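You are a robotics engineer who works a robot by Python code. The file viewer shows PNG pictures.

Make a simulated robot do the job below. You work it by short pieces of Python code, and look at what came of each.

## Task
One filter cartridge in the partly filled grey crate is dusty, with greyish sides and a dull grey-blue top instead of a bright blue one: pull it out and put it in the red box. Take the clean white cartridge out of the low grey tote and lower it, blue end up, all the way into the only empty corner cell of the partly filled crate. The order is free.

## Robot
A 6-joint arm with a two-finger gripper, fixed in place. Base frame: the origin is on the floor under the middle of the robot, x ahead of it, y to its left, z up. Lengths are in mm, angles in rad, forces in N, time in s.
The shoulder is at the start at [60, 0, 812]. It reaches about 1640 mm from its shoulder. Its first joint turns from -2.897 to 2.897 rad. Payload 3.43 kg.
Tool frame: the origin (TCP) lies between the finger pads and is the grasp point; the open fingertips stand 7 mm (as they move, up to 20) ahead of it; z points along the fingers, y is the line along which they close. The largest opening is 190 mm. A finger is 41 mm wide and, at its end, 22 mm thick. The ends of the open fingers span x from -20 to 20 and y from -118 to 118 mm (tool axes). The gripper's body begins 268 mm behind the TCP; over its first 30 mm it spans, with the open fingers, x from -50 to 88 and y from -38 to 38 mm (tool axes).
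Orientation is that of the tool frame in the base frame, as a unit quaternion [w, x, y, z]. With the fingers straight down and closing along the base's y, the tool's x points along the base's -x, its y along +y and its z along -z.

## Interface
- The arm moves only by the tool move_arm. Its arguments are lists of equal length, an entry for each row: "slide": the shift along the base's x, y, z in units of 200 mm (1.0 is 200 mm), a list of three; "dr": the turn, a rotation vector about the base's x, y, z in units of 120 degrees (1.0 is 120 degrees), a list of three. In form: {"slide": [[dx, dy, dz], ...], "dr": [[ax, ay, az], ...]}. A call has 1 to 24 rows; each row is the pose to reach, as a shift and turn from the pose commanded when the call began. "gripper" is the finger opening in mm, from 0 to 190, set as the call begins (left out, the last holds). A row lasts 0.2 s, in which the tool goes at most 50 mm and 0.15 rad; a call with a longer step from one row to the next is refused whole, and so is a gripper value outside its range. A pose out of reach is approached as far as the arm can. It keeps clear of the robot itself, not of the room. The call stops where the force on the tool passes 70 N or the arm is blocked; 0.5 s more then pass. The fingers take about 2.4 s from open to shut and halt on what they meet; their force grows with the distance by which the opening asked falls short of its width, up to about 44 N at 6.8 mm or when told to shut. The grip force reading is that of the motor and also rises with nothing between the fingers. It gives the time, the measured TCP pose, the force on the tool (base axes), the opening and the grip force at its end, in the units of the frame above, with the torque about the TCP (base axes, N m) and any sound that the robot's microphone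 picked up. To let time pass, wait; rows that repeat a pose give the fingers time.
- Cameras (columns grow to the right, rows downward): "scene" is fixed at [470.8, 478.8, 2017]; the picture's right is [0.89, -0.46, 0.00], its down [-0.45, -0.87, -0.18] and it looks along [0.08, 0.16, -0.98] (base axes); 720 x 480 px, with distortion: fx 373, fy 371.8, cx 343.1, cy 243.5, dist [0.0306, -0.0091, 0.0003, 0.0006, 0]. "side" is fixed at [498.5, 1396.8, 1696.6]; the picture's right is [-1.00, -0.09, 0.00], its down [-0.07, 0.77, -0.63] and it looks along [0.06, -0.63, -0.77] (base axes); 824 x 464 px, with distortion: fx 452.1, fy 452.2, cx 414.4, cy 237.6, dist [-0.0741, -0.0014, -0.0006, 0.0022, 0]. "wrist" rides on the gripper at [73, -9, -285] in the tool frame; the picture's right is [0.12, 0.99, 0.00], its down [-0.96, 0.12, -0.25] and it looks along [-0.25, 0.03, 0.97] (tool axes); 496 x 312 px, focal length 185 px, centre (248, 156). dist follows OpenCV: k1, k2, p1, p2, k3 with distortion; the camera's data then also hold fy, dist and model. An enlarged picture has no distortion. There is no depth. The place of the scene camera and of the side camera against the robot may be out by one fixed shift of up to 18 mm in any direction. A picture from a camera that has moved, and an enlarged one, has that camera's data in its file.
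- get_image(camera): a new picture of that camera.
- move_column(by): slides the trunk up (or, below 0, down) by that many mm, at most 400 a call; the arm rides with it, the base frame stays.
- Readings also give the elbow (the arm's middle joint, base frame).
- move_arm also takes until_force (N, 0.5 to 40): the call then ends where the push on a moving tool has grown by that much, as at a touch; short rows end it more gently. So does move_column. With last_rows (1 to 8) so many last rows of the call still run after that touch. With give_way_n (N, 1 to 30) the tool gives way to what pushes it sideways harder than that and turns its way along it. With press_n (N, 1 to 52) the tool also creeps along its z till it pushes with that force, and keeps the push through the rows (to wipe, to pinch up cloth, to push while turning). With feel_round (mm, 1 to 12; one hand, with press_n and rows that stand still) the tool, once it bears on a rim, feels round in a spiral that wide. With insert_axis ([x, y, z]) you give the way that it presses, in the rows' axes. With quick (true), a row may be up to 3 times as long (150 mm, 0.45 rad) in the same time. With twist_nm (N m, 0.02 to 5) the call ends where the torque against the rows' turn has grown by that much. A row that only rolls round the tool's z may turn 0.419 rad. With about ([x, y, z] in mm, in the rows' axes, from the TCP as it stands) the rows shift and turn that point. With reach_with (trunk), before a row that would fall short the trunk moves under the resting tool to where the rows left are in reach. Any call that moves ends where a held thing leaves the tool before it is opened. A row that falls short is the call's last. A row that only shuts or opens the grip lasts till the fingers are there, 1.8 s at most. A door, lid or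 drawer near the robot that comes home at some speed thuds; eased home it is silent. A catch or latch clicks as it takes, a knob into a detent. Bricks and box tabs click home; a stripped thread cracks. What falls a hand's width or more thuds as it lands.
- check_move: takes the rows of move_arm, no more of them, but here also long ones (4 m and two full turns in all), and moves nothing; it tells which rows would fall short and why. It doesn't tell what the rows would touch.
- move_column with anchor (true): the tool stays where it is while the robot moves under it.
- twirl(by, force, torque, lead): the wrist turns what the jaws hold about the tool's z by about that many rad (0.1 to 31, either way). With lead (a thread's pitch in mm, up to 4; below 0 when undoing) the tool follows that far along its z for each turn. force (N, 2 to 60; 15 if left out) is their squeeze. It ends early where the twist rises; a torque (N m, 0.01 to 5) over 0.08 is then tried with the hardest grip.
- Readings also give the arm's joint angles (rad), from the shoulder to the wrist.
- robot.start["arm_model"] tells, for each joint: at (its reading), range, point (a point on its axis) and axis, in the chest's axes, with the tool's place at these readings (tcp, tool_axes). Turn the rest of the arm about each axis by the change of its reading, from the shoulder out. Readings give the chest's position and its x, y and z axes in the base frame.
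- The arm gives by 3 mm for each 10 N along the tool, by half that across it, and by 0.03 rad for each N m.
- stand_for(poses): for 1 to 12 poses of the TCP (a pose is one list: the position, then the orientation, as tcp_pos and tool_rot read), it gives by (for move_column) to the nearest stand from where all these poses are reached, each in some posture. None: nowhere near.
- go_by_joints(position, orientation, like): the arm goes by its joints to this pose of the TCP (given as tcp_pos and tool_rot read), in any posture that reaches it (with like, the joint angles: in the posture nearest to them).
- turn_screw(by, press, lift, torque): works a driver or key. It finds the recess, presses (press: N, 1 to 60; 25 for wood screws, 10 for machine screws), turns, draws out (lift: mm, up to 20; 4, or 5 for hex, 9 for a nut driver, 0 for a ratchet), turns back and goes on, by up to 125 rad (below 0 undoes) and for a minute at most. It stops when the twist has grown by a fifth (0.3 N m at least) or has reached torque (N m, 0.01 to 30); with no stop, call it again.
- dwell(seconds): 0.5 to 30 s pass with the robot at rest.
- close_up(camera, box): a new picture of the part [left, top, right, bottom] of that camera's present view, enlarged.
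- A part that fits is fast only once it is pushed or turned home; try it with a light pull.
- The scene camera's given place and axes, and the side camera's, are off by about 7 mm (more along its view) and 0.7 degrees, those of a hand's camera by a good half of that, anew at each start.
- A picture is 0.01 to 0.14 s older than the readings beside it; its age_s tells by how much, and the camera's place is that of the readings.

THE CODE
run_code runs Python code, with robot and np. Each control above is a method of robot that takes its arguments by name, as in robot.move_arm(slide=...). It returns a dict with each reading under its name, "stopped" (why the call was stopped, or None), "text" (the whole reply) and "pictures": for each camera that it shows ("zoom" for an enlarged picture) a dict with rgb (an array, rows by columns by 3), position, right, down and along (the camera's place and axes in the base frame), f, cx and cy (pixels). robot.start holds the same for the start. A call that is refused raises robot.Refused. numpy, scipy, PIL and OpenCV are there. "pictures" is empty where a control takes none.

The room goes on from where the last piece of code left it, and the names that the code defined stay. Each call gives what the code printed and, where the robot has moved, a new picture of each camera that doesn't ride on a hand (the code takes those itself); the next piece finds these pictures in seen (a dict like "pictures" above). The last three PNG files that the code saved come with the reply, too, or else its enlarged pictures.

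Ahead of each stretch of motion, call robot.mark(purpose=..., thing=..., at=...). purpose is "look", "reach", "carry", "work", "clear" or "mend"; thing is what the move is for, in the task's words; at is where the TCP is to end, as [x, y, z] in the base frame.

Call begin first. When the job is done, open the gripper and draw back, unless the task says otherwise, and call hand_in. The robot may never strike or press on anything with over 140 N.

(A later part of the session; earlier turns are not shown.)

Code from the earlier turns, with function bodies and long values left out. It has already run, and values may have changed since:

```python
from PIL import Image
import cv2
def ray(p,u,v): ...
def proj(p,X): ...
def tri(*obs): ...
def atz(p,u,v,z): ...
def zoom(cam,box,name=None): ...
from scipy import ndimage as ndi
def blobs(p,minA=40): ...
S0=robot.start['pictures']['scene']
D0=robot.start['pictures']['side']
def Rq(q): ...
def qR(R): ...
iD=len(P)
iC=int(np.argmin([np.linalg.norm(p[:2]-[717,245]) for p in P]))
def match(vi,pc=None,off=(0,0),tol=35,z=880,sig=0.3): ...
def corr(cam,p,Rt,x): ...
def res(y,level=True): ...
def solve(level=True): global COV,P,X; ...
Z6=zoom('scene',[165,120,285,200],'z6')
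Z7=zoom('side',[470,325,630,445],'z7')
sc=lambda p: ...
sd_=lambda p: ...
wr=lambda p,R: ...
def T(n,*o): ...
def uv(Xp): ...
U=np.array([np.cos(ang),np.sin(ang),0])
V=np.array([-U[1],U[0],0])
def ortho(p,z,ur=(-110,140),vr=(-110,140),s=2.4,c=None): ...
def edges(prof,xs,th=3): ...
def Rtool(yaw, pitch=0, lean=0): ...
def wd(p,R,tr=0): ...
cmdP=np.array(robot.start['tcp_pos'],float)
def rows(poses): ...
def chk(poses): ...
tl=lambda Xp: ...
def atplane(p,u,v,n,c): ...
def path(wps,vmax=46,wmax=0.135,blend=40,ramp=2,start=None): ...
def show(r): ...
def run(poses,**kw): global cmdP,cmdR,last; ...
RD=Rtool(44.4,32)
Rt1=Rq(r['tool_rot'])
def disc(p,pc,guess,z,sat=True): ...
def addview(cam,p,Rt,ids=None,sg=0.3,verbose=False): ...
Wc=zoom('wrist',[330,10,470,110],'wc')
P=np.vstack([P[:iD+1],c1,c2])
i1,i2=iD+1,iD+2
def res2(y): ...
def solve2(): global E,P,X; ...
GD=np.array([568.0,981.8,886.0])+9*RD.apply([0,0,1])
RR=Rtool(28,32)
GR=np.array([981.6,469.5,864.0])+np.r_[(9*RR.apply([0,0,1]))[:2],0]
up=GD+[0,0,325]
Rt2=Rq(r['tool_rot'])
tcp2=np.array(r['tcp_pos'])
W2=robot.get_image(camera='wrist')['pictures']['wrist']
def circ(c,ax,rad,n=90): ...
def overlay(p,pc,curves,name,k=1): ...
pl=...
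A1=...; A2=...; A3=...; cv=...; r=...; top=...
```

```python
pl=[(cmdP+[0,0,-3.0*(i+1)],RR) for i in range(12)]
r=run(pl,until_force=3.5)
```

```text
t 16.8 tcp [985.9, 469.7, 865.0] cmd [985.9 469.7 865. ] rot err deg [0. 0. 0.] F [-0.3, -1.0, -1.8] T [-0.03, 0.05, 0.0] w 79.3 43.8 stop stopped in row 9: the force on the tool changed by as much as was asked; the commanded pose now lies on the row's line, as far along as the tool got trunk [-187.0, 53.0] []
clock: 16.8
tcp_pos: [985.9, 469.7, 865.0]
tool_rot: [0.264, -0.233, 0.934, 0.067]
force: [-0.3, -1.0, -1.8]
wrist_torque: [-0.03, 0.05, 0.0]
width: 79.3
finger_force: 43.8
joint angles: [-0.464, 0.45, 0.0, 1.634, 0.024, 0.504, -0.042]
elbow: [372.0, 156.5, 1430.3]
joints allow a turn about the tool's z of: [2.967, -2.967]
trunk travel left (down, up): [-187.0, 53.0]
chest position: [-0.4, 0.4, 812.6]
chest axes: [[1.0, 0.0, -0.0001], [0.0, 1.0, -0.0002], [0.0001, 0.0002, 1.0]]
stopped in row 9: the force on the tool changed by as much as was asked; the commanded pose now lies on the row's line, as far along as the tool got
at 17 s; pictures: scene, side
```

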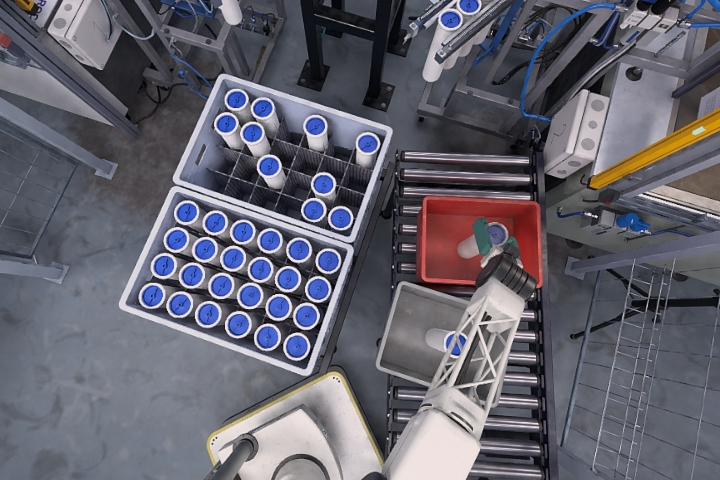

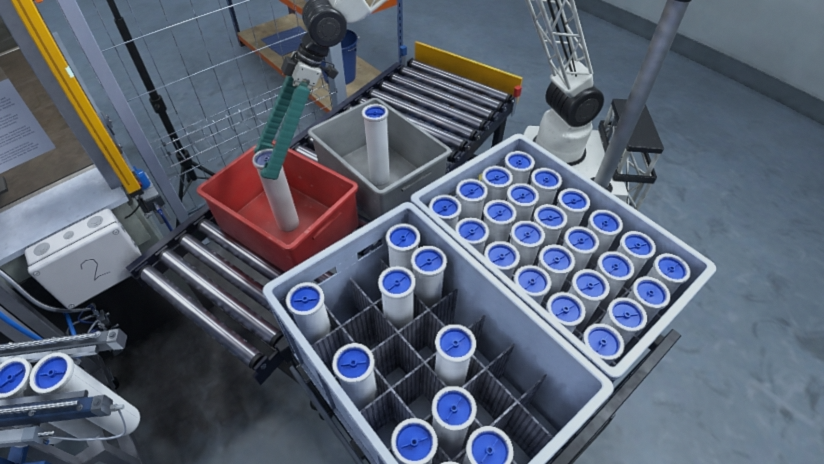

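```python
Rt4=Rq(r['tool_rot']);tcp4=np.array(r['tcp_pos'])
B1=zoom('wrist',[165,135,245,185],'b1');B2=zoom('wrist',[255,140,335,190],'b2')
def fing(p):
    hsv=cv2.cvtColor(p['rgb'],cv2.COLOR_RGB2HSV)
    m=(hsv[...,0]>75)&(hsv[...,0]<105)&(hsv[...,1]>60)
    m=ndi.binary_opening(m,iterations=2);L,n=ndi.label(m);m=L==(np.argmax(np.bincount(L.ravel())[1:])+1)
    return m
for p,left in((B1,True),(B2,False)):
    m=fing(p);pc=wr(p,Rt4);ys=np.nonzero(m.any(1))[0]
    for v in range(ys[0]+2,min(ys[0]+170,311),10):
        xs=np.nonzero(m[v])[0];u=xs[0] if left else xs[-1]
        print((u,v),[Rt4.inv().apply(atplane(pc,u,v,Rt4.apply([1,0,0]),tcp4+Rt4.apply([xx,0,0]))-tcp4) for xx in(12,15)])
```

```text
(np.int64(319), 15) [array([ 12., -67.,  67.]), array([ 15. , -64.4,  50.4])]
(np.int64(300), 25) [array([ 12. , -69.2,  46.8]), array([ 15. , -66.6,  31.2])]
(np.int64(277), 35) [array([ 12. , -72.3,  28.1]), array([ 15. , -69.5,  13.3])]
(np.int64(259), 45) [array([ 12. , -73.8,  12. ]), array([ 15. , -70.9,  -2. ])]
(np.int64(248), 55) [array([ 12. , -73.6,  -1.6]), array([ 15. , -70.8, -15. ])]
(np.int64(243), 65) [array([ 12. , -72.2, -13.4]), array([ 15. , -69.4, -26.2])]
(np.int64(236), 75) [array([ 12. , -71.3, -24.5]), array([ 15. , -68.5, -36.9])]
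(np.int64(229), 85) [array([ 12. , -70.4, -34.8]), array([ 15. , -67.7, -46.7])]
(np.int64(222), 95) [array([ 12. , -69.6, -44.4]), array([ 15. , -66.9, -55.8])]
(np.int64(219), 105) [array([ 12. , -68.1, -53. ]), array([ 15. , -65.5, -64. ])]
(np.int64(208), 115) [array([ 12. , -68.2, -61.7]), array([ 15. , -65.6, -72.3])]
(np.int64(203), 125) [array([ 12. , -67.2, -69.3]), array([ 15. , -64.6, -79.6])]
(np.int64(195), 135) [array([ 12. , -66.7, -76.7]), array([ 15. , -64.2, -86.6])]
(np.int64(188), 145) [array([ 12. , -66.2, -83.6]), array([ 15. , -63.6, -93.2])]
(np.int64(183), 155) [array([ 12. , -65.3, -90. ]), array([ 15. , -62.8, -99.2])]
(np.int64(176), 165) [array([ 12. , -64.8, -96.1]), array([  15. ,  -62.4, -105.1])]
(np.int64(166), 175) [array([  12. ,  -64.8, -102. ]), array([  15. ,  -62.4, -110.8])]
(np.int64(183), 29) [array([12. , 68.4, 75.2]), array([15. , 64.6, 58.2])]
(np.int64(203), 39) [array([12. , 72.1, 61.6]), array([15. , 68.2, 45.3])]
(np.int64(212), 49) [array([12. , 71.8, 46.9]), array([15. , 67.9, 31.3])]
(np.int64(226), 59) [array([12. , 73.2, 34.2]), array([15. , 69.2, 19.2])]
(np.int64(235), 69) [array([12. , 72.8, 21.6]), array([15. , 68.9,  7.1])]
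(np.int64(250), 79) [array([12. , 74.4, 10.7]), array([15. , 70.3, -3.2])]
(np.int64(260), 89) [array([12. , 74.3, -0.1]), array([ 15. ,  70.3, -13.6])]
(np.int64(264), 99) [array([ 12. ,  72.5, -11. ]), array([ 15. ,  68.6, -24. ])]
(np.int64(274), 109) [array([ 12. ,  72.5, -20.5]), array([ 15. ,  68.6, -33. ])]
(np.int64(276), 119) [array([ 12. ,  70.4, -30.2]), array([ 15. ,  66.5, -42.3])]
(np.int64(290), 129) [array([ 12. ,  71.5, -38.1]), array([ 15. ,  67.6, -49.8])]
(np.int64(295), 139) [array([ 12. ,  70.3, -46.4]), array([ 15. ,  66.4, -57.7])]
(np.int64(304), 149) [array([ 12. ,  70.1, -53.9]), array([ 15. ,  66.3, -64.8])]
(np.int64(312), 159) [array([ 12. ,  69.7, -61. ]), array([ 15. ,  65.9, -71.6])]
(np.int64(317), 169) [array([ 12. ,  68.6, -68. ]), array([ 15. ,  64.8, -78.3])]
(np.int64(328), 179) [array([ 12. ,  68.9, -74.1]), array([ 15. ,  65.2, -84.1])]
(np.int64(336), 189) [array([ 12. ,  68.6, -80.2]), array([ 15. ,  64.8, -89.9])]
at 17 s; pictures: b1.png, b2.png
```

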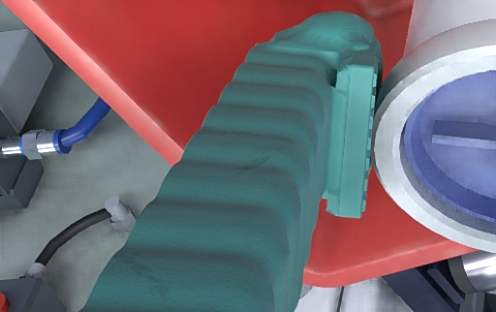

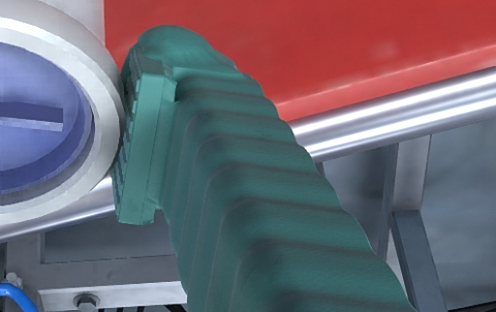

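```python
cmdP=np.array([GR[0],GR[1],865.0]);cmdR=RR
back=cmdP-70*RR.apply([0,0,1])
robot.mark(purpose='clear',thing='dusty filter cartridge',at=back.tolist())
r=run([(cmdP.copy(),RR)],gripper=115)
RC=Rtool(-0.6);GC=np.array([P[iC][0]+9,P[iC][1],P[iC][2]-13])
pl=path([(back,RR),([850,370,975],Rtool(16,18)),(GC+[0,0,65],RC)],vmax=46,blend=35,ramp=2)
print(len(pl),chk(pl)['text']);print(np.array([p for p,_ in pl]))
robot.mark(purpose='reach',thing='clean white cartridge',at=GC.tolist())
r=run(pl)
Rt5=Rq(r['tool_rot']);tcp5=np.array(r['tcp_pos'])
W5=robot.get_image(camera='wrist')['pictures']['wrist'];Image.fromarray(W5['rgb']).resize((992,624),Image.LANCZOS).save('w5.png')
W5z=zoom('wrist',[178,90,318,200])
overlay(W5z,wr(W5z,Rt5),[circ(P[iC],[0,0,1],39.5,50),circ(P[iC]-[0,0,280],[0,0,1],35.5,50)],'o3',2)
print(disc(W5z,wr(W5z,Rt5),P[iC],P[iC][2]),P[iC])
```

```text
t 18.0 tcp [986.1, 469.9, 864.7] cmd [985.8 471.7 865. ] rot err deg [-0.1  0.4  0. ] F [-0.4, 0.1, 0.0] T [-0.01, -0.01, 0.01] w 115.4 0.1 stop None trunk [-187.0, 53.0] []
11 every row is in reach
[[978.9 468.1 877.6]
 [964.8 460.4 902.5]
 [937.3 441.3 931.2]
 [905.3 415.3 947.8]
 [873.1 388.9 963.6]
 [840.8 359.4 969.7]
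 [811.  327.7 961. ]
 [781.8 295.9 950.5]
 [752.5 264.2 939.9]
 [733.  243.  932.9]
 [723.2 232.4 929.4]]
t 21.2 tcp [724.2, 231.6, 928.0] cmd [723.2 232.4 929.4] rot err deg [-0.1 -0.1  0. ] F [1.1, 0.3, -0.4] T [-0.02, 0.01, 0.0] w 115.4 0.0 stop None trunk [-187.0, 53.0] []
(array([254.5, 152.5]), np.float64(31.609085416950496), array([715.3, 232.6, 877.4])) [714.2 232.4 877.4]
at 21 s; pictures: scene, side, w5.png, o3.png
```

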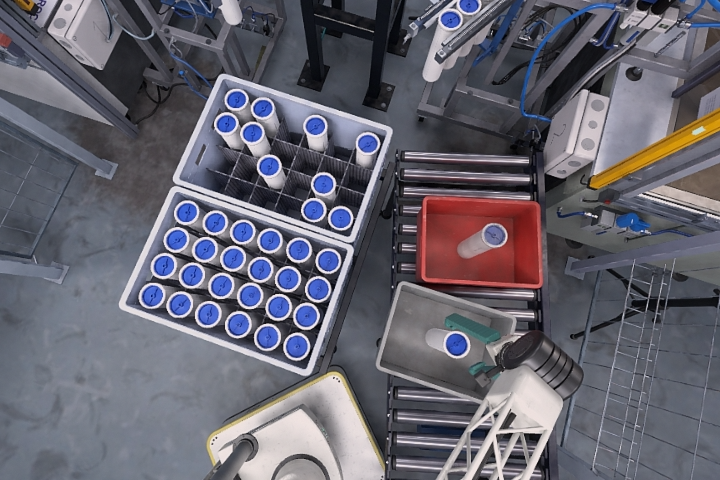

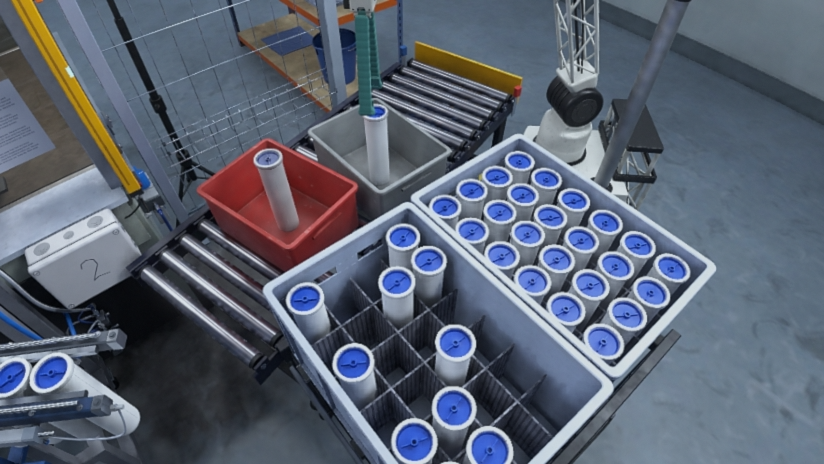

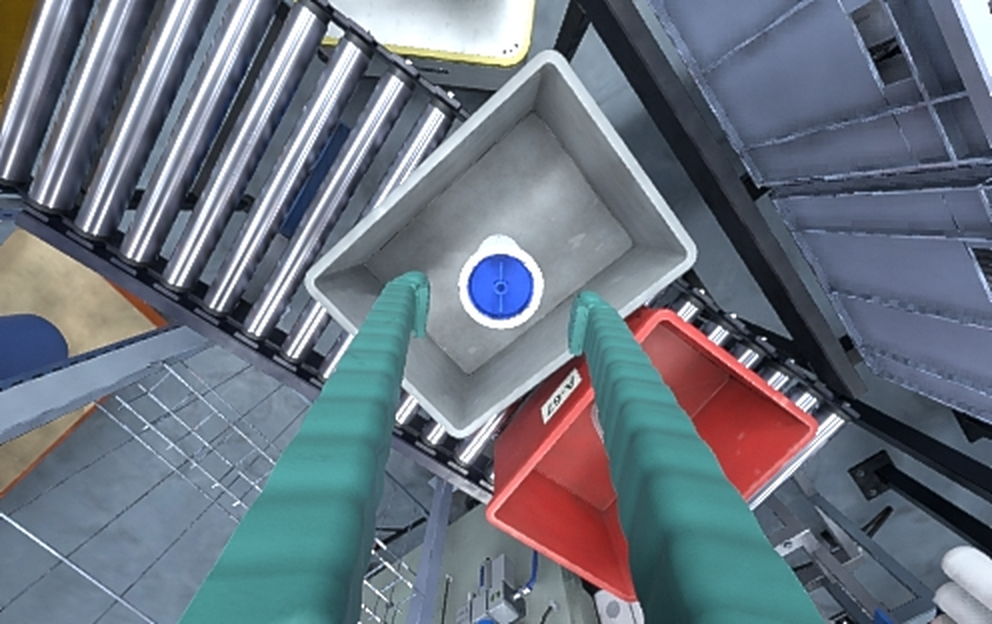

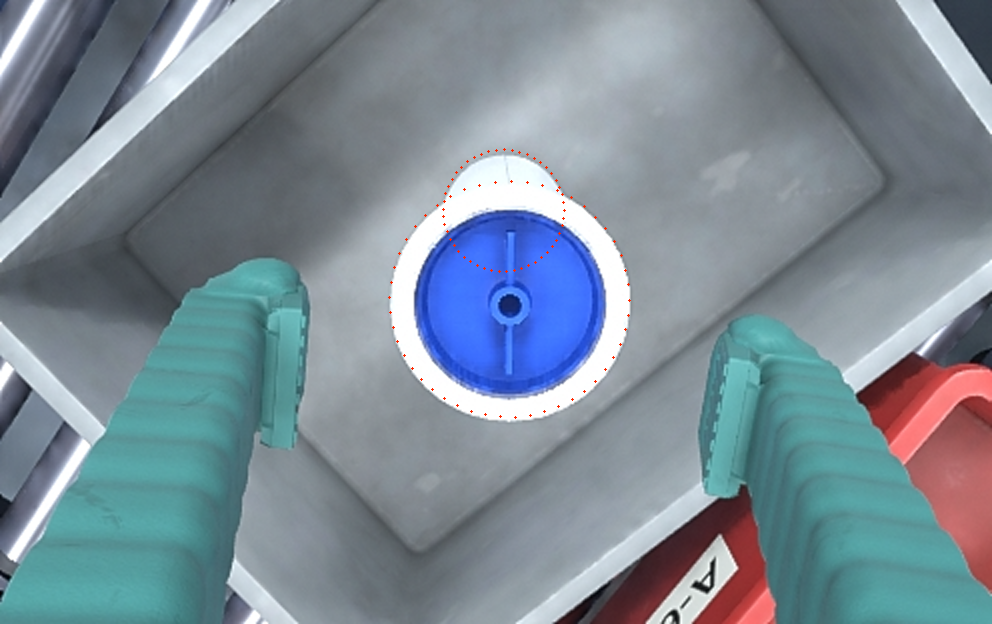

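```python
GC=np.array([723.4,233.0,865.5])
robot.mark(purpose='reach',thing='clean white cartridge',at=GC.tolist())
r=run(path([(GC,RC)],vmax=30))
if not r['stopped']:
    r=run([(GC,RC)],gripper=60)
Rt6=Rq(r['tool_rot']);tcp6=np.array(r['tcp_pos'])
W6z=zoom('wrist',[188,105,308,200],'w6')
d=disc(W6z,wr(W6z,Rt6),P[iC],877.6);print(d)
topT=Rt6.inv().apply(d[2]-tcp6);print('top in tool',topT)
A2=zoom('side',[335,80,415,140],'a2')
c1=P[i1].copy();print(c1,P[i2])
U2=(P[0]+P[1]+P[3]*0)/2-P[5];print(np.degrees(np.arctan2(U2[1],U2[0])),np.degrees(np.arctan2(*(P[i1]-P[i2])[1::-1])))
for z in (916,920):
  for n,p in (('scene',sc(Z6)),('side',sd_(Z7))):
    im,us,vs=ortho(p,z);g=im.astype(float).mean(2)
    print(z,n,'V',[e for e in edges(g[:,(us>20)&(us<70)].mean(1),vs,10) if 80<e[0]<112],'U',[e for e in edges(g[(vs>20)&(vs<70)].mean(0),us,10) if 80<e[0]<118])
print('div ends',uv(atz(sc(Z6),246,290,c1[2])),uv(atz(sd_(Z7),391,185,c1[2])),uv(atz(wr(Wc,Rt1),346,221,c1[2])))
```

```text
t 22.6 tcp [723.8, 230.9, 863.8] cmd [723.4 233.  865.5] rot err deg [-0.1 -0.1  0. ] F [-0.6, 0.4, -0.2] T [0.02, -0.01, -0.01] w 115.4 0.1 stop None trunk [-187.0, 53.0] []
t 23.9 tcp [724.0, 231.8, 862.9] cmd [723.4 233.  865.5] rot err deg [-0.2 -0.1  0. ] F [-0.3, 0.6, 1.6] T [-0.02, 0.0, -0.02] w 79.3 43.1 stop None trunk [-187.0, 53.0] []
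(array([256.9, 153.8]), np.float64(31.750017953162477), array([715.3, 231.7, 877.6]))
top in tool [  8.7  -0.3 -14.7]
[ 310.6 1050.3  790.6] [374.7 984.8 790.9]
133.9702085542198 134.36318897327828
916 scene V [(94.2, 37), (96.3, 17), (110.4, -36)] U [(94.6, 31), (112.9, -44)]
916 side V [(92.9, 20), (96.7, 16), (109.2, -44)] U [(96.7, 42), (112.9, -16), (115.0, -42)]
920 scene V [(95.0, 36), (97.1, 16), (111.3, -38)] U [(92.1, 29), (110.4, -44)]
920 side V [(90.8, 19), (94.2, 18), (107.1, -44), (111.7, 29)] U [(96.7, 40), (112.9, -17), (115.0, -43)]
div ends [ 90.8   2.  790.6] [  0.6  89.9 790.6] [ 95.    0.7 790.6]
at 24 s; pictures: scene, side, w6.png, a2.png
```

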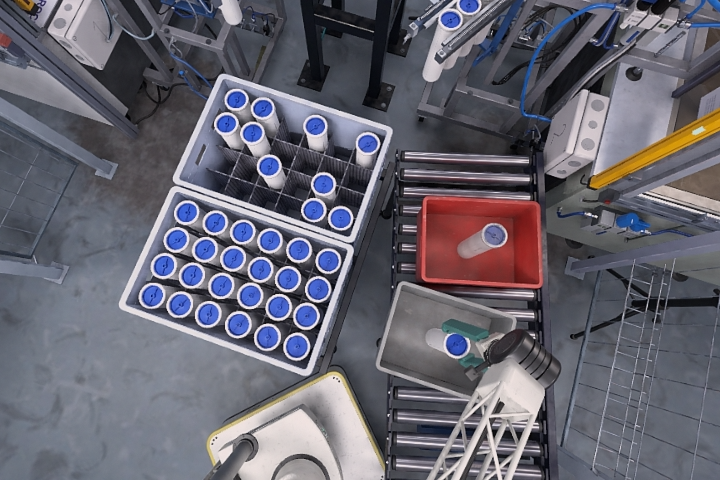

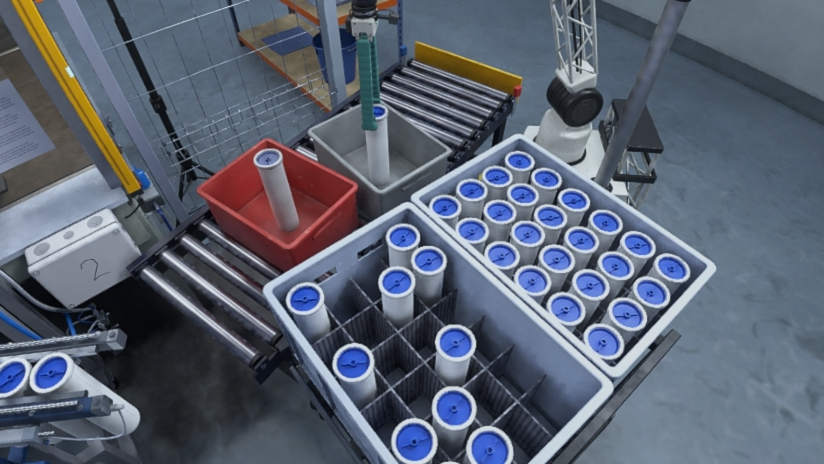

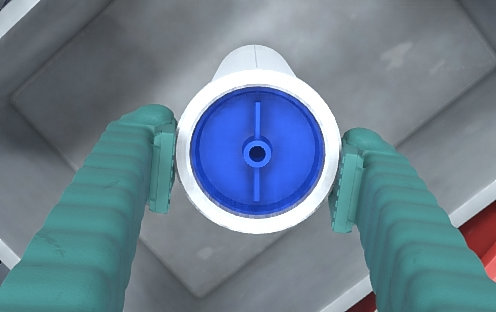

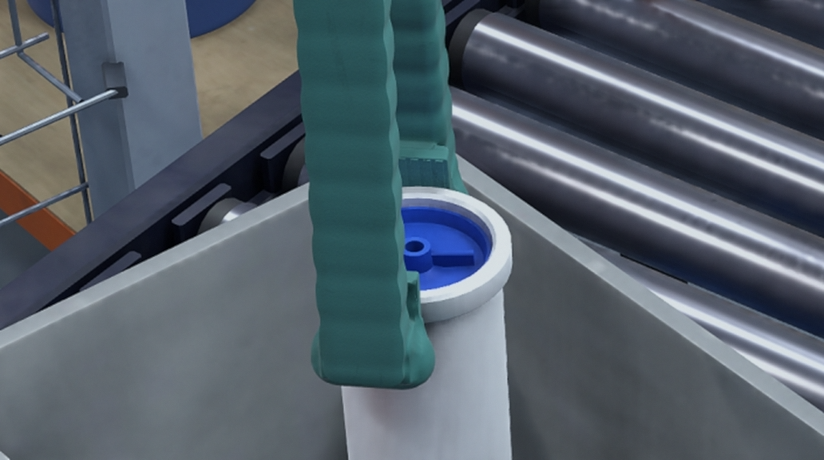

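```python
print('pole',tri((sc(S0),247,443),(sd_(D0),603,183)))
botT=topT+[0,0,280]
def poseB(B,lean,pitch=0):
    R=Rtool(-0.6,pitch,lean);return (np.array(B,float)-R.apply(botT),R)
def cell(u,v,z):
    q=c1+u*U+v*V;q[2]=z;return q
GF=cell(32,32,892.3)-RC.apply(topT);print('final tcp',GF)
robot.mark(purpose='carry',thing='clean white cartridge',at=GF.tolist())
r=robot.move_column(by=52);cmdP=cmdP+[0,0,52];show(r)
pl=path([poseB([714.7,233,815],0),poseB([590,440,958],1),poseB([276,1034,950],12.5)],vmax=48,blend=50,ramp=2)
print(len(pl))
for p,R in pl: B=p+R.apply(botT);print(B,uv(B),round(wd(p,R,52)))
print(chk(pl[:24])['text'],chk(pl[-24:])['text'])
```

```text
pole (array([-45.5, 213.2, 628.5]), [10.86534183330122, 10.865341833301223])
final tcp [ 274.  1051.   877.6]
t 25.1 tcp [723.7, 232.7, 917.2] cmd [723.4 233.  917.5] rot err deg [-0.1 -0.1  0. ] F [0.0, 0.0, -2.2] T [0.02, -0.06, 0.01] w 79.3 44.0 stop None trunk [-239.0, 1.0] []
24
[714.7 232.8 668.2] [-866.8  283.3  668.2] 853
[714.7 232.9 700.2] [-866.8  283.2  700.2] 872
[714.7 232.9 748.1] [-866.7  283.2  748.1] 901
[712.2 237.2 795.6] [-861.9  282.   795.6] 931
[697.6 261.4 833.8] [-834.4  275.5  833.8] 952
[676.2 296.9 859.1] [-794.1  266.   859.1] 965
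[654.7 332.7 883.8] [-753.5  256.3  883.8] 980
[633.1 368.4 908.6] [-712.8  246.7  908.6] 996
[611.5 404.2 933.3] [-672.2  237.1  933.3] 1015
[588.7 443.8 951.6] [-627.9  225.7  951.6] 1030
[564.6 488.1 957. ] [-579.4  211.9  957. ] 1037
[540.6 533.6 956. ] [-530.1  197.3  956. ] 1041
[516.5 579.1 955.2] [-480.7  182.6  955.2] 1046
[492.5 624.6 954.4] [-431.4  167.9  954.4] 1053
[468.4 670.2 953.6] [-382.   153.3  953.6] 1062
[444.4 715.7 953. ] [-332.7  138.6  953. ] 1072
[420.3 761.2 952.4] [-283.3  124.   952.4] 1083
[396.3 806.7 951.8] [-234.   109.3  951.8] 1097
[372.2 852.2 951.3] [-184.7   94.7  951.3] 1111
[348.2 897.6 950.9] [-135.4   80.   950.9] 1127
[324.1 943.1 950.5] [-86.1  65.4 950.5] 1144
[300.1 988.6 950.2] [-36.7  50.8 950.2] 1163
[ 284.  1018.9  950.1] [ -3.9  41.  950.1] 1176
[ 276. 1034.  950.] [ 12.5  36.2 950. ] 1182
every row is in reach every row is in reach
at 25 s; pictures: scene, side
```

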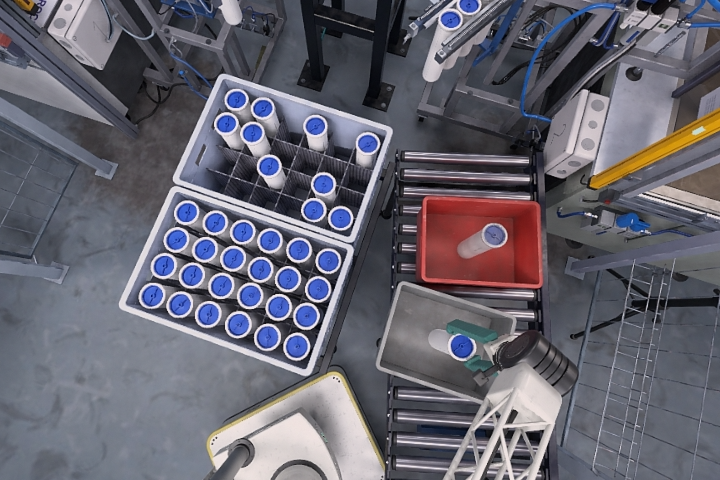

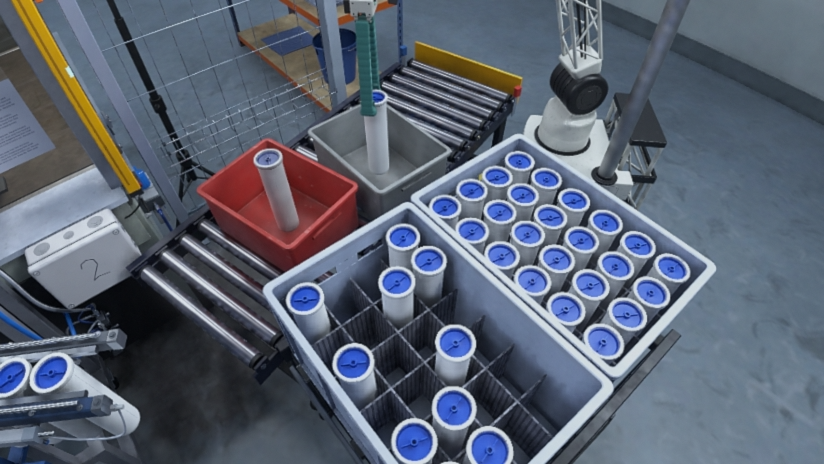

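```python
r=run(pl)
def look(boxw=[168,75,328,195],boxd=[480,250,680,450],boxs=[150,60,300,200]):
    global RtN,tcpN,A1,A2,A3,WN
    RtN=Rq(last['tool_rot']);tcpN=np.array(last['tcp_pos'])
    top=tcpN+RtN.apply(topT);bot=tcpN+RtN.apply(botT);ax=top-bot
    print('top',top,uv(top),'bot',bot,uv(bot))
    t=np.linspace(-90,90,37)
    cv=[circ(top,ax,39.5,50),circ(bot,ax,35.5,50),np.array([cell(0,a,790.6) for a in t]),np.array([cell(a,0,790.6) for a in t]),np.array([cell(95.5,a,917.5) for a in t]),np.array([cell(a,93.5,917.5) for a in t])]
    WN=robot.get_image(camera='wrist')['pictures']['wrist']
    A1=zoom('wrist',boxw);A2=zoom('side',boxd);A3=zoom('scene',boxs)
    overlay(A2,sd_(A2),cv,'o1');overlay(A3,sc(A3),cv,'o2');overlay(A1,wr(A1,RtN),cv,'o3',2)
look();print(last['joint angles'])
```

```text
t 30.7 tcp [285.4, 975.8, 1207.7] cmd [ 284.1  976.8 1209.1] rot err deg [-0.2  0.1  0.1] F [-0.5, -0.1, -4.1] T [-0.09, -0.01, 0.02] w 79.3 43.7 stop None trunk [-239.0, 1.0] []
top [ 276.7  972.5 1222. ] [ -31.9   78.7 1222. ] bot [ 277.  1032.1  948.4] [ 10.5  36.8 948.4]
[-1.323, 0.595, 0.0, 0.688, 0.051, 1.648, 1.34]
at 31 s; pictures: scene, side, o1.png, o2.png, o3.png
```

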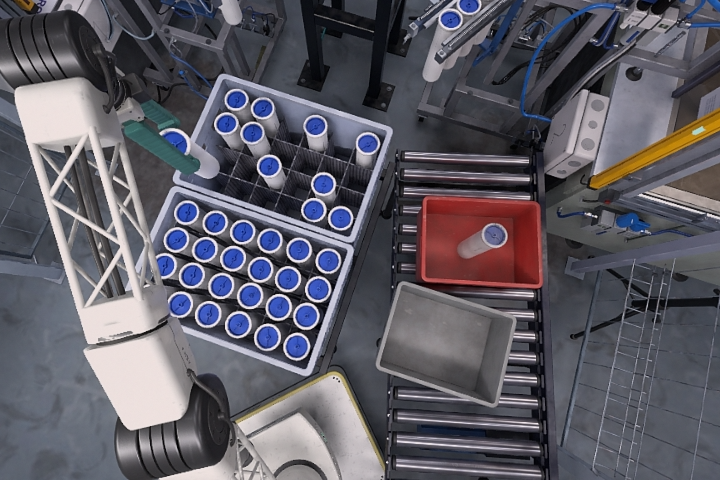

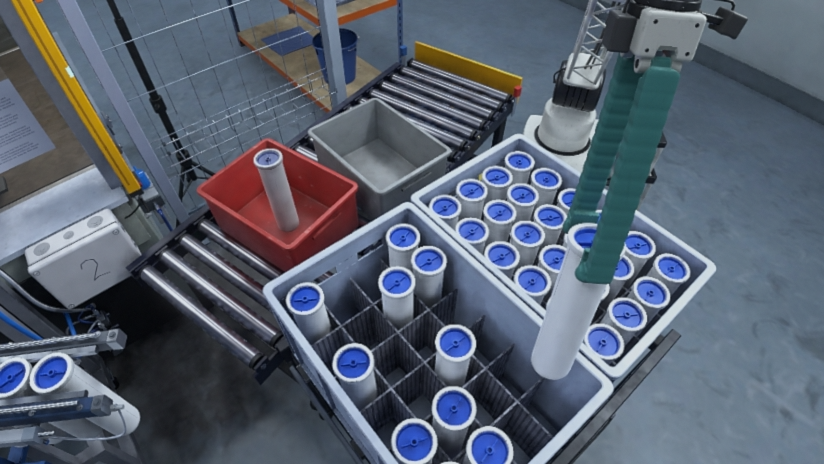

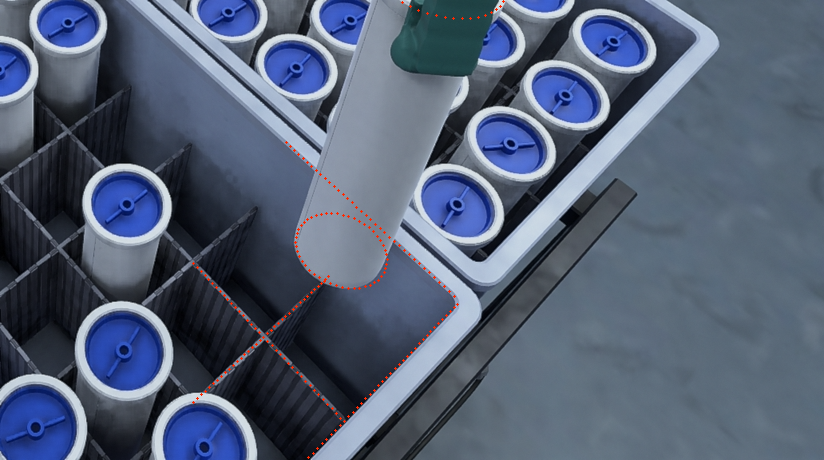

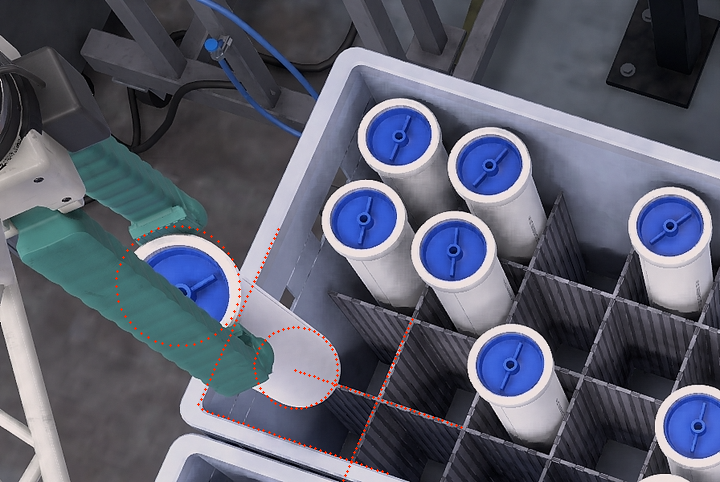

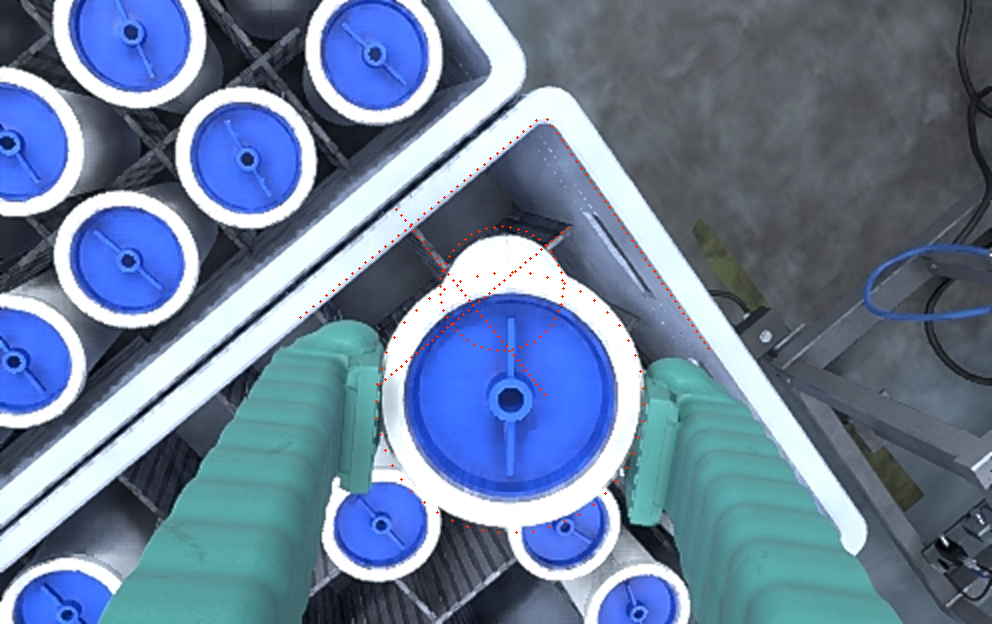

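```python
addview('wrist',WN,RtN,[i for i in range(iD) if i!=iC],0.4);addview('wrist',A1,RtN,[i for i in range(iD) if i!=iC],0.7)
solve2();c1=P[i1].copy()
pl=path([poseB(cell(36,38,900),9.3),poseB(cell(47,45,812),4.8)],vmax=24,blend=25,ramp=2)
for p,R in pl:
    B=p+R.apply(botT);a=R.apply([0,0,-1]);print(uv(B),'at rim',uv(B+a*max(0,918-B[2])/a[2]),round(wd(p,R,52)))
ck=chk(pl);print(ck['text'])
if ck['text'].startswith('every'):
    r=run(pl);look(boxd=[490,310,650,450],boxs=[160,110,280,200])
```

```text
wrist 26 30.98039165445383
wrist 3 31.398275505374148
rms 0.4940009772744026 [-0.2 -1.  -0.3  0.8  0.9  2.5 -0.   0.4  0.4  0.4  0.5 -0.6  1.4 -1.
 -1.5  0.3 -2.1  0.7 -0.5 -2.   0.3] pads [ 18.8  87.7 -36.2  55.1 -27.2] [ 0.7 -1.2  0.8 -0.6  1.5  0.4  0.1  0.2 -0.3  0.2 -0.3  0.3 -0.5 -0.1
 -0.6  0.  -1.3 -0.4 -0.6 -0.1 -1.  -0.4]
dusty [569.  980.9 890.5] [0.6 0.8 1.4] clean [713.4 230.1 875.5] [1.1 1.4 2.4] cross [ 310.8 1051.8  788.3] [0.7 1.1 1.9]
[ 14.6  37.4 944. ] at rim [ 14.6  37.4 944. ] 1184
[ 20.4  37.5 932. ] at rim [ 20.4  37.5 932. ] 1186
[ 28.9  37.8 914. ] at rim [ 28.4  38.3 918. ] 1191
[ 35.3  38.6 894.8] at rim [ 32.7  41.3 918. ] 1193
[ 39.2  40.  874.3] at rim [ 34.9  44.4 918. ] 1193
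[ 41.8  41.7 853.5] at rim [ 36.3  47.2 918. ] 1193
[ 44.4  43.3 832.7] at rim [ 38.2  49.5 918. ] 1193
[ 46.1  44.4 818.9] at rim [ 39.8  50.8 918. ] 1193
[ 47.  45. 812.] at rim [ 40.7  51.3 918. ] 1193
every row is in reach
t 33.6 tcp [255.4, 1030.4, 1074.7] cmd [ 254.2 1031.8 1076.4] rot err deg [ 0.  -0.1 -0.1] F [-0.4, -0.5, -3.2] T [-0.01, -0.02, -0.03] w 79.3 43.1 stop None trunk [-239.0, 1.0] []
top [ 246.7 1029.  1089.3] [  28.6   61.7 1089.3] bot [ 247.4 1052.5  810.3] [ 44.9  44.8 810.3]
at 34 s; pictures: scene, side, o1.png, o2.png, o3.png
```

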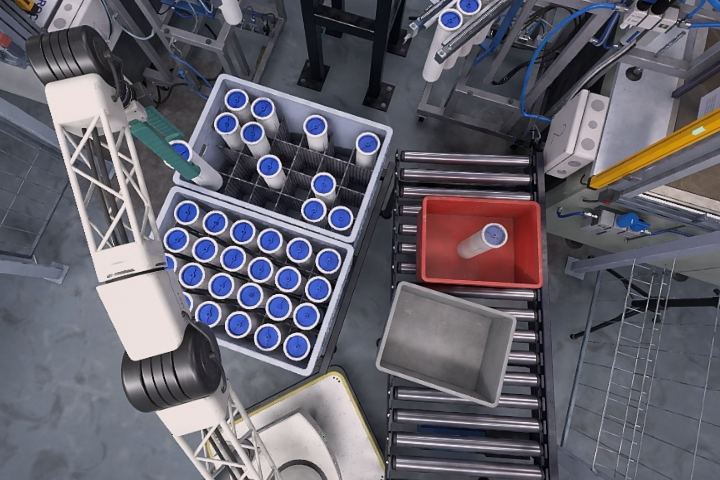

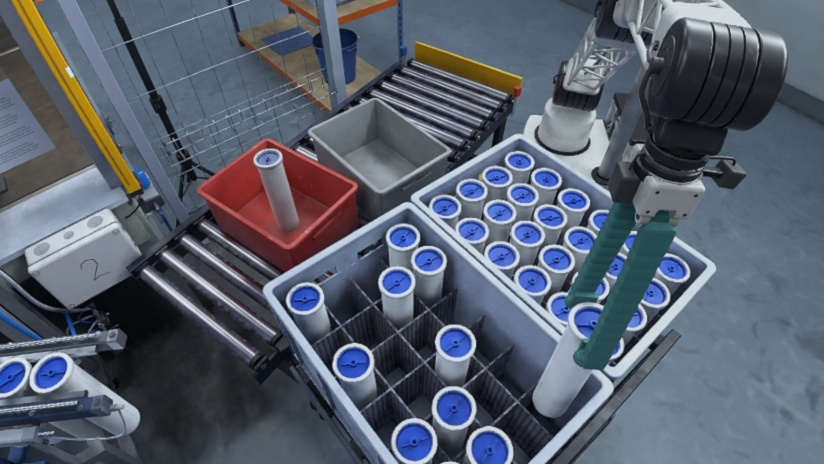

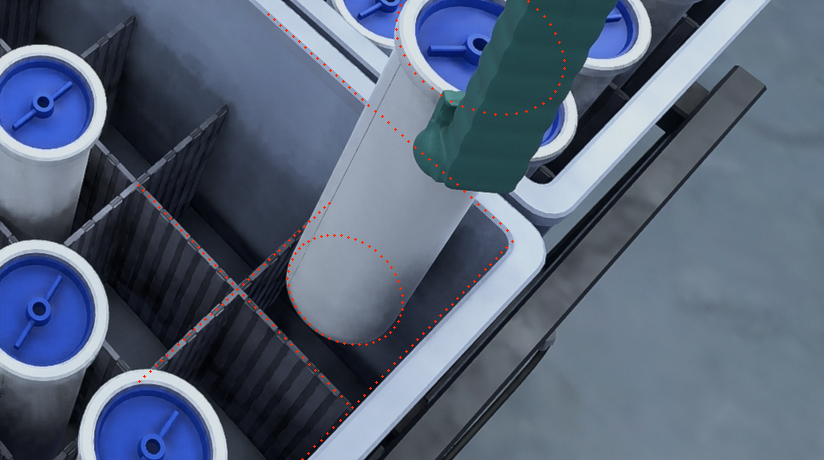

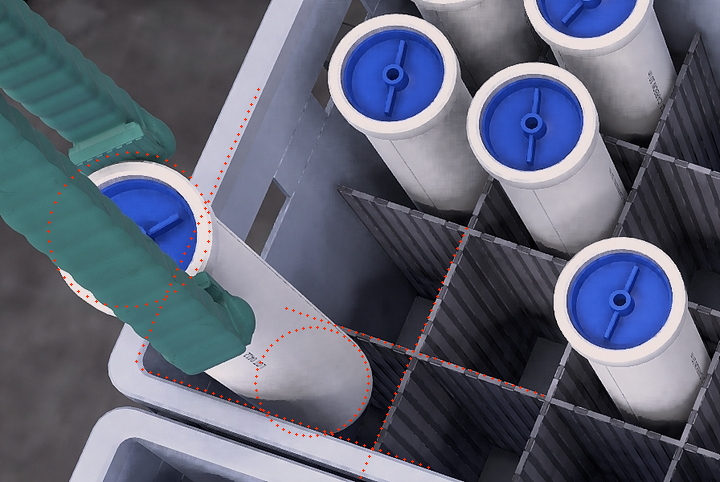

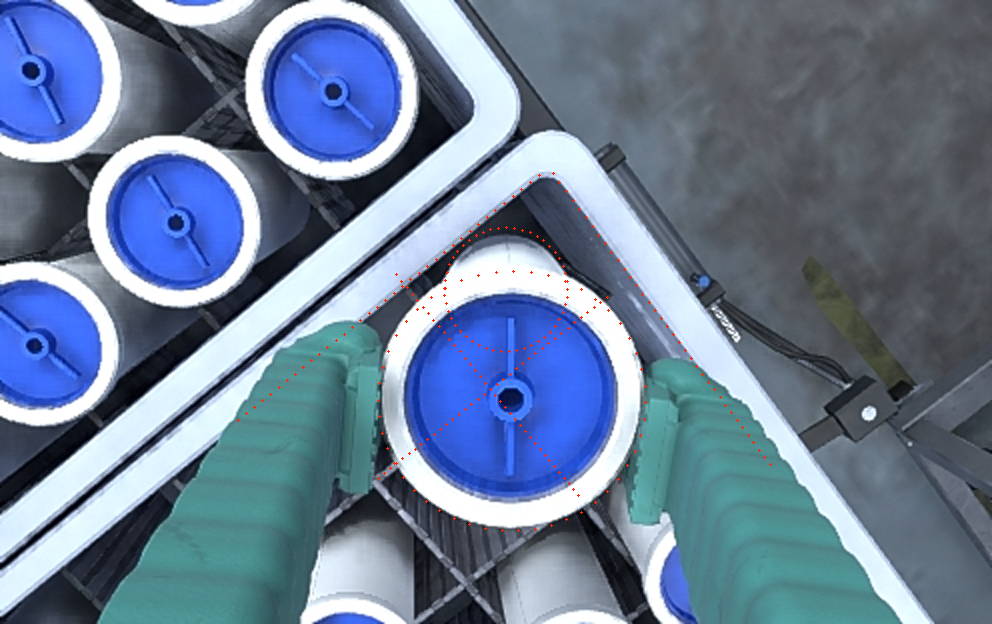

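```python
def poseT(Tp,lean=0,pitch=0):
    R=Rtool(-0.6,pitch,lean);return (np.array(Tp,float)-R.apply(topT),R)
pl=path([poseB(cell(49,46,775),3.3),poseB(cell(46,44,722),0.3),poseT(cell(35,32.5,960),0,-3)],vmax=6,blend=10,ramp=0)
print(len(pl),[round(wd(p,R,52)) for p,R in pl])
if len(pl)>24: pl=[pl[int(round(i))] for i in np.linspace(0,len(pl)-1,24)]
ck=chk(pl);print(ck['text'])
if ck['text'].startswith('every'):
    r=run(pl,until_force=8);look(boxd=[490,310,650,450],boxs=[150,120,270,210])
```

```text
23 [1192, 1192, 1191, 1191, 1190, 1190, 1190, 1191, 1191, 1192, 1193, 1193, 1194, 1195, 1195, 1195, 1194, 1193, 1192, 1191, 1189, 1188, 1187]
every row is in reach
t 39.5 tcp [272.3, 1053.5, 944.4] cmd [ 271.  1054.2  944.8] rot err deg [ 0.1 -0.3  0. ] F [0.7, -0.2, -3.1] T [-0.03, -0.01, 0.01] w 79.3 43.7 stop None trunk [-239.0, 1.0] []
top [ 264.3 1053.3  959.5] [ 33.6  32.1 959.5] bot [ 250.9 1053.9  679.8] [ 43.4  41.3 679.8]
at 40 s; pictures: scene, side, o1.png, o2.png, o3.png
```

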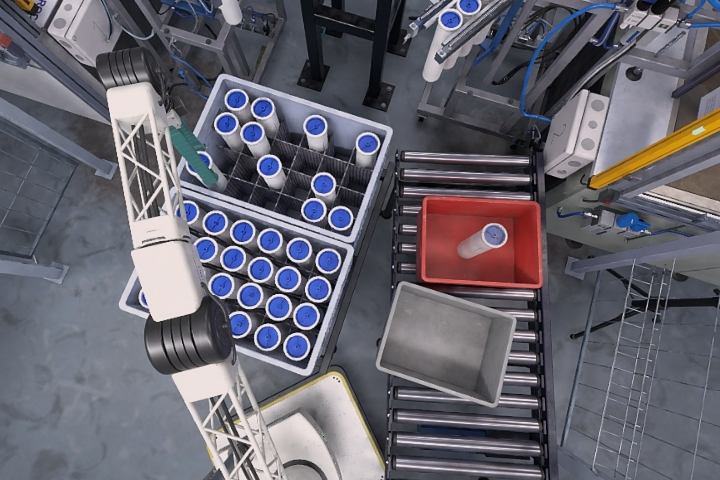

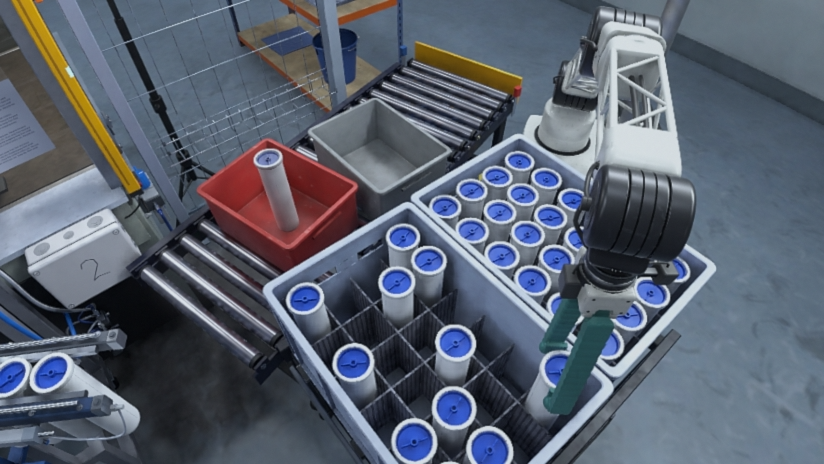

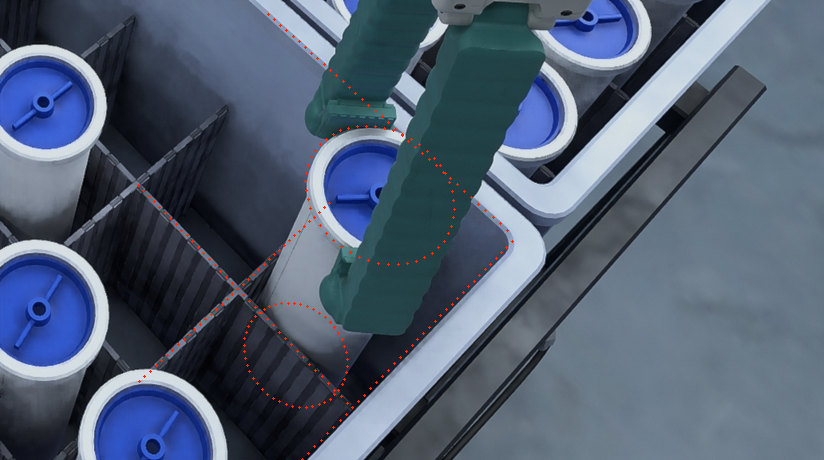

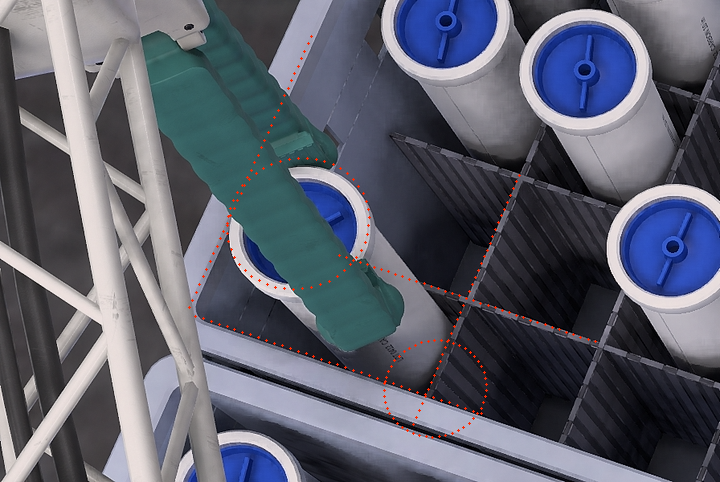

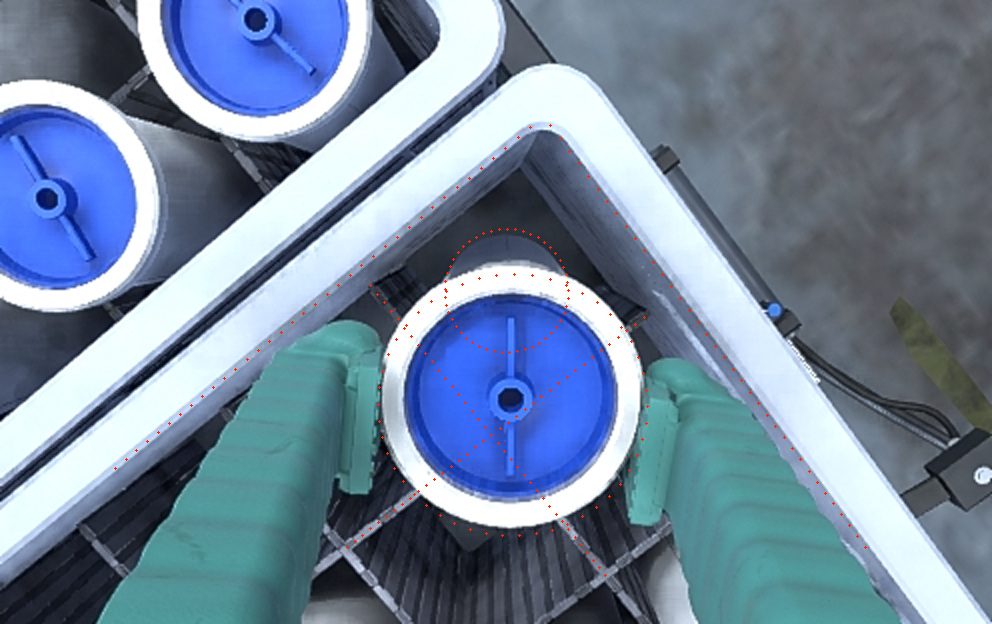

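```python
pc=wr(A1,RtN)
im,us,vs=ortho(pc,916);g=im.astype(float).mean(2)
print('V',[e for e in edges(g[:,(us>20)&(us<60)].mean(1),vs,4) if 80<e[0]<115],'U',[e for e in edges(g[(vs>20)&(vs<60)].mean(0),us,4) if 80<e[0]<118])
for (u,v) in ((280,348),(748,405)):
    for zz in (-15,-5):
        K=atplane(pc,u/2,v/2,RtN.apply([0,0,1]),tcpN+RtN.apply([0,0,zz]));print(RtN.inv().apply(K-tcpN),uv(K))
for (u,v) in ((328,326),(702,372)):
    K=atplane(pc,u/2,v/2,RtN.apply([0,0,1]),tcpN+RtN.apply([0,0,8]));print('bulb',RtN.inv().apply(K-tcpN),uv(K))
d=disc(A1,pc,tcpN+RtN.apply(topT),959.5);print(d,uv(d[2]) if d else None)
```

```text
V [(86.3, 12), (89.6, 5), (92.9, 21), (95.4, 22), (107.1, -7), (109.2, -66), (111.7, -10), (113.8, 42)] U [(90.0, 6), (96.7, 31), (99.2, 10), (113.3, -8), (115.0, -43)]
[ 19.  -68.9 -15. ] [ -7.7  87.9 960.2]
[ 16.9 -71.   -5. ] [-10.3  88.2 950.1]
[ 17.9  68.2 -15. ] [ 88.6  -9.8 960.4]
[15.8 71.2 -5. ] [ 89.5 -13.  950.3]
bulb [ 22.8 -59.3   8. ] [  2.7  84.6 937.4]
bulb [21.9 58.7  8. ] [ 85.4   0.5 937.6]
(array([254.9, 199.5]), np.float64(31.262567643731707), array([ 261.5, 1052.3,  959.5])) [ 34.9  34.8 959.5]
at 40 s; pictures: none, as the robot has not moved
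```

```python
zs=list(np.arange(955,900,-5.0))+list(np.arange(902,880,-3.0))
pl=[poseT(cell(np.interp(z,[930,960],[34,35]),np.interp(z,[930,960],[30.8,32.5]),z),0,np.interp(z,[900,960],[-4,-3])) for z in zs]
print(len(pl))
r=run(pl,until_force=4.5);look(boxd=[490,310,650,450],boxs=[150,120,270,210])
```

```text
19
t 43.5 tcp [272.5, 1053.1, 879.0] cmd [ 272.5 1053.1  879. ] rot err deg [0. 0. 0.] F [0.0, 0.3, -4.2] T [0.02, -0.07, -0.02] w 79.3 44.1 stop stopped in row 17: the force on the tool changed by as much as was asked; the commanded pose now lies on the row's line, as far along as the tool got trunk [-238.0, 2.0] []
clock: 43.5
tcp_pos: [272.5, 1053.1, 879.0]
tool_rot: [-0.033, 0.005, 0.999, -0.005]
force: [0.0, 0.3, -4.2]
wrist_torque: [0.02, -0.07, -0.02]
width: 79.3
finger_force: 44.1
joint angles: [-1.347, 0.864, 0.0, 0.787, 0.063, 1.515, 1.354]
elbow: [186.1, 555.5, 1285.3]
joints allow a turn about the tool's z of: [1.571, -4.363]
trunk travel left (down, up): [-238.0, 2.0]
chest position: [0.0, 0.2, 862.6]
chest axes: [[1.0, 0.0, 0.0], [0.0, 1.0, -0.0007], [0.0, 0.0007, 1.0]]
stopped in row 17: the force on the tool changed by as much as was asked; the commanded pose now lies on the row's line, as far along as the tool got
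top [ 264.8 1053.1  894.3] [ 33.1  31.9 894.3] bot [ 246.3 1050.4  614.9] [ 44.1  47.1 614.9]
at 43 s; pictures: scene, side, o1.png, o2.png, o3.png
```

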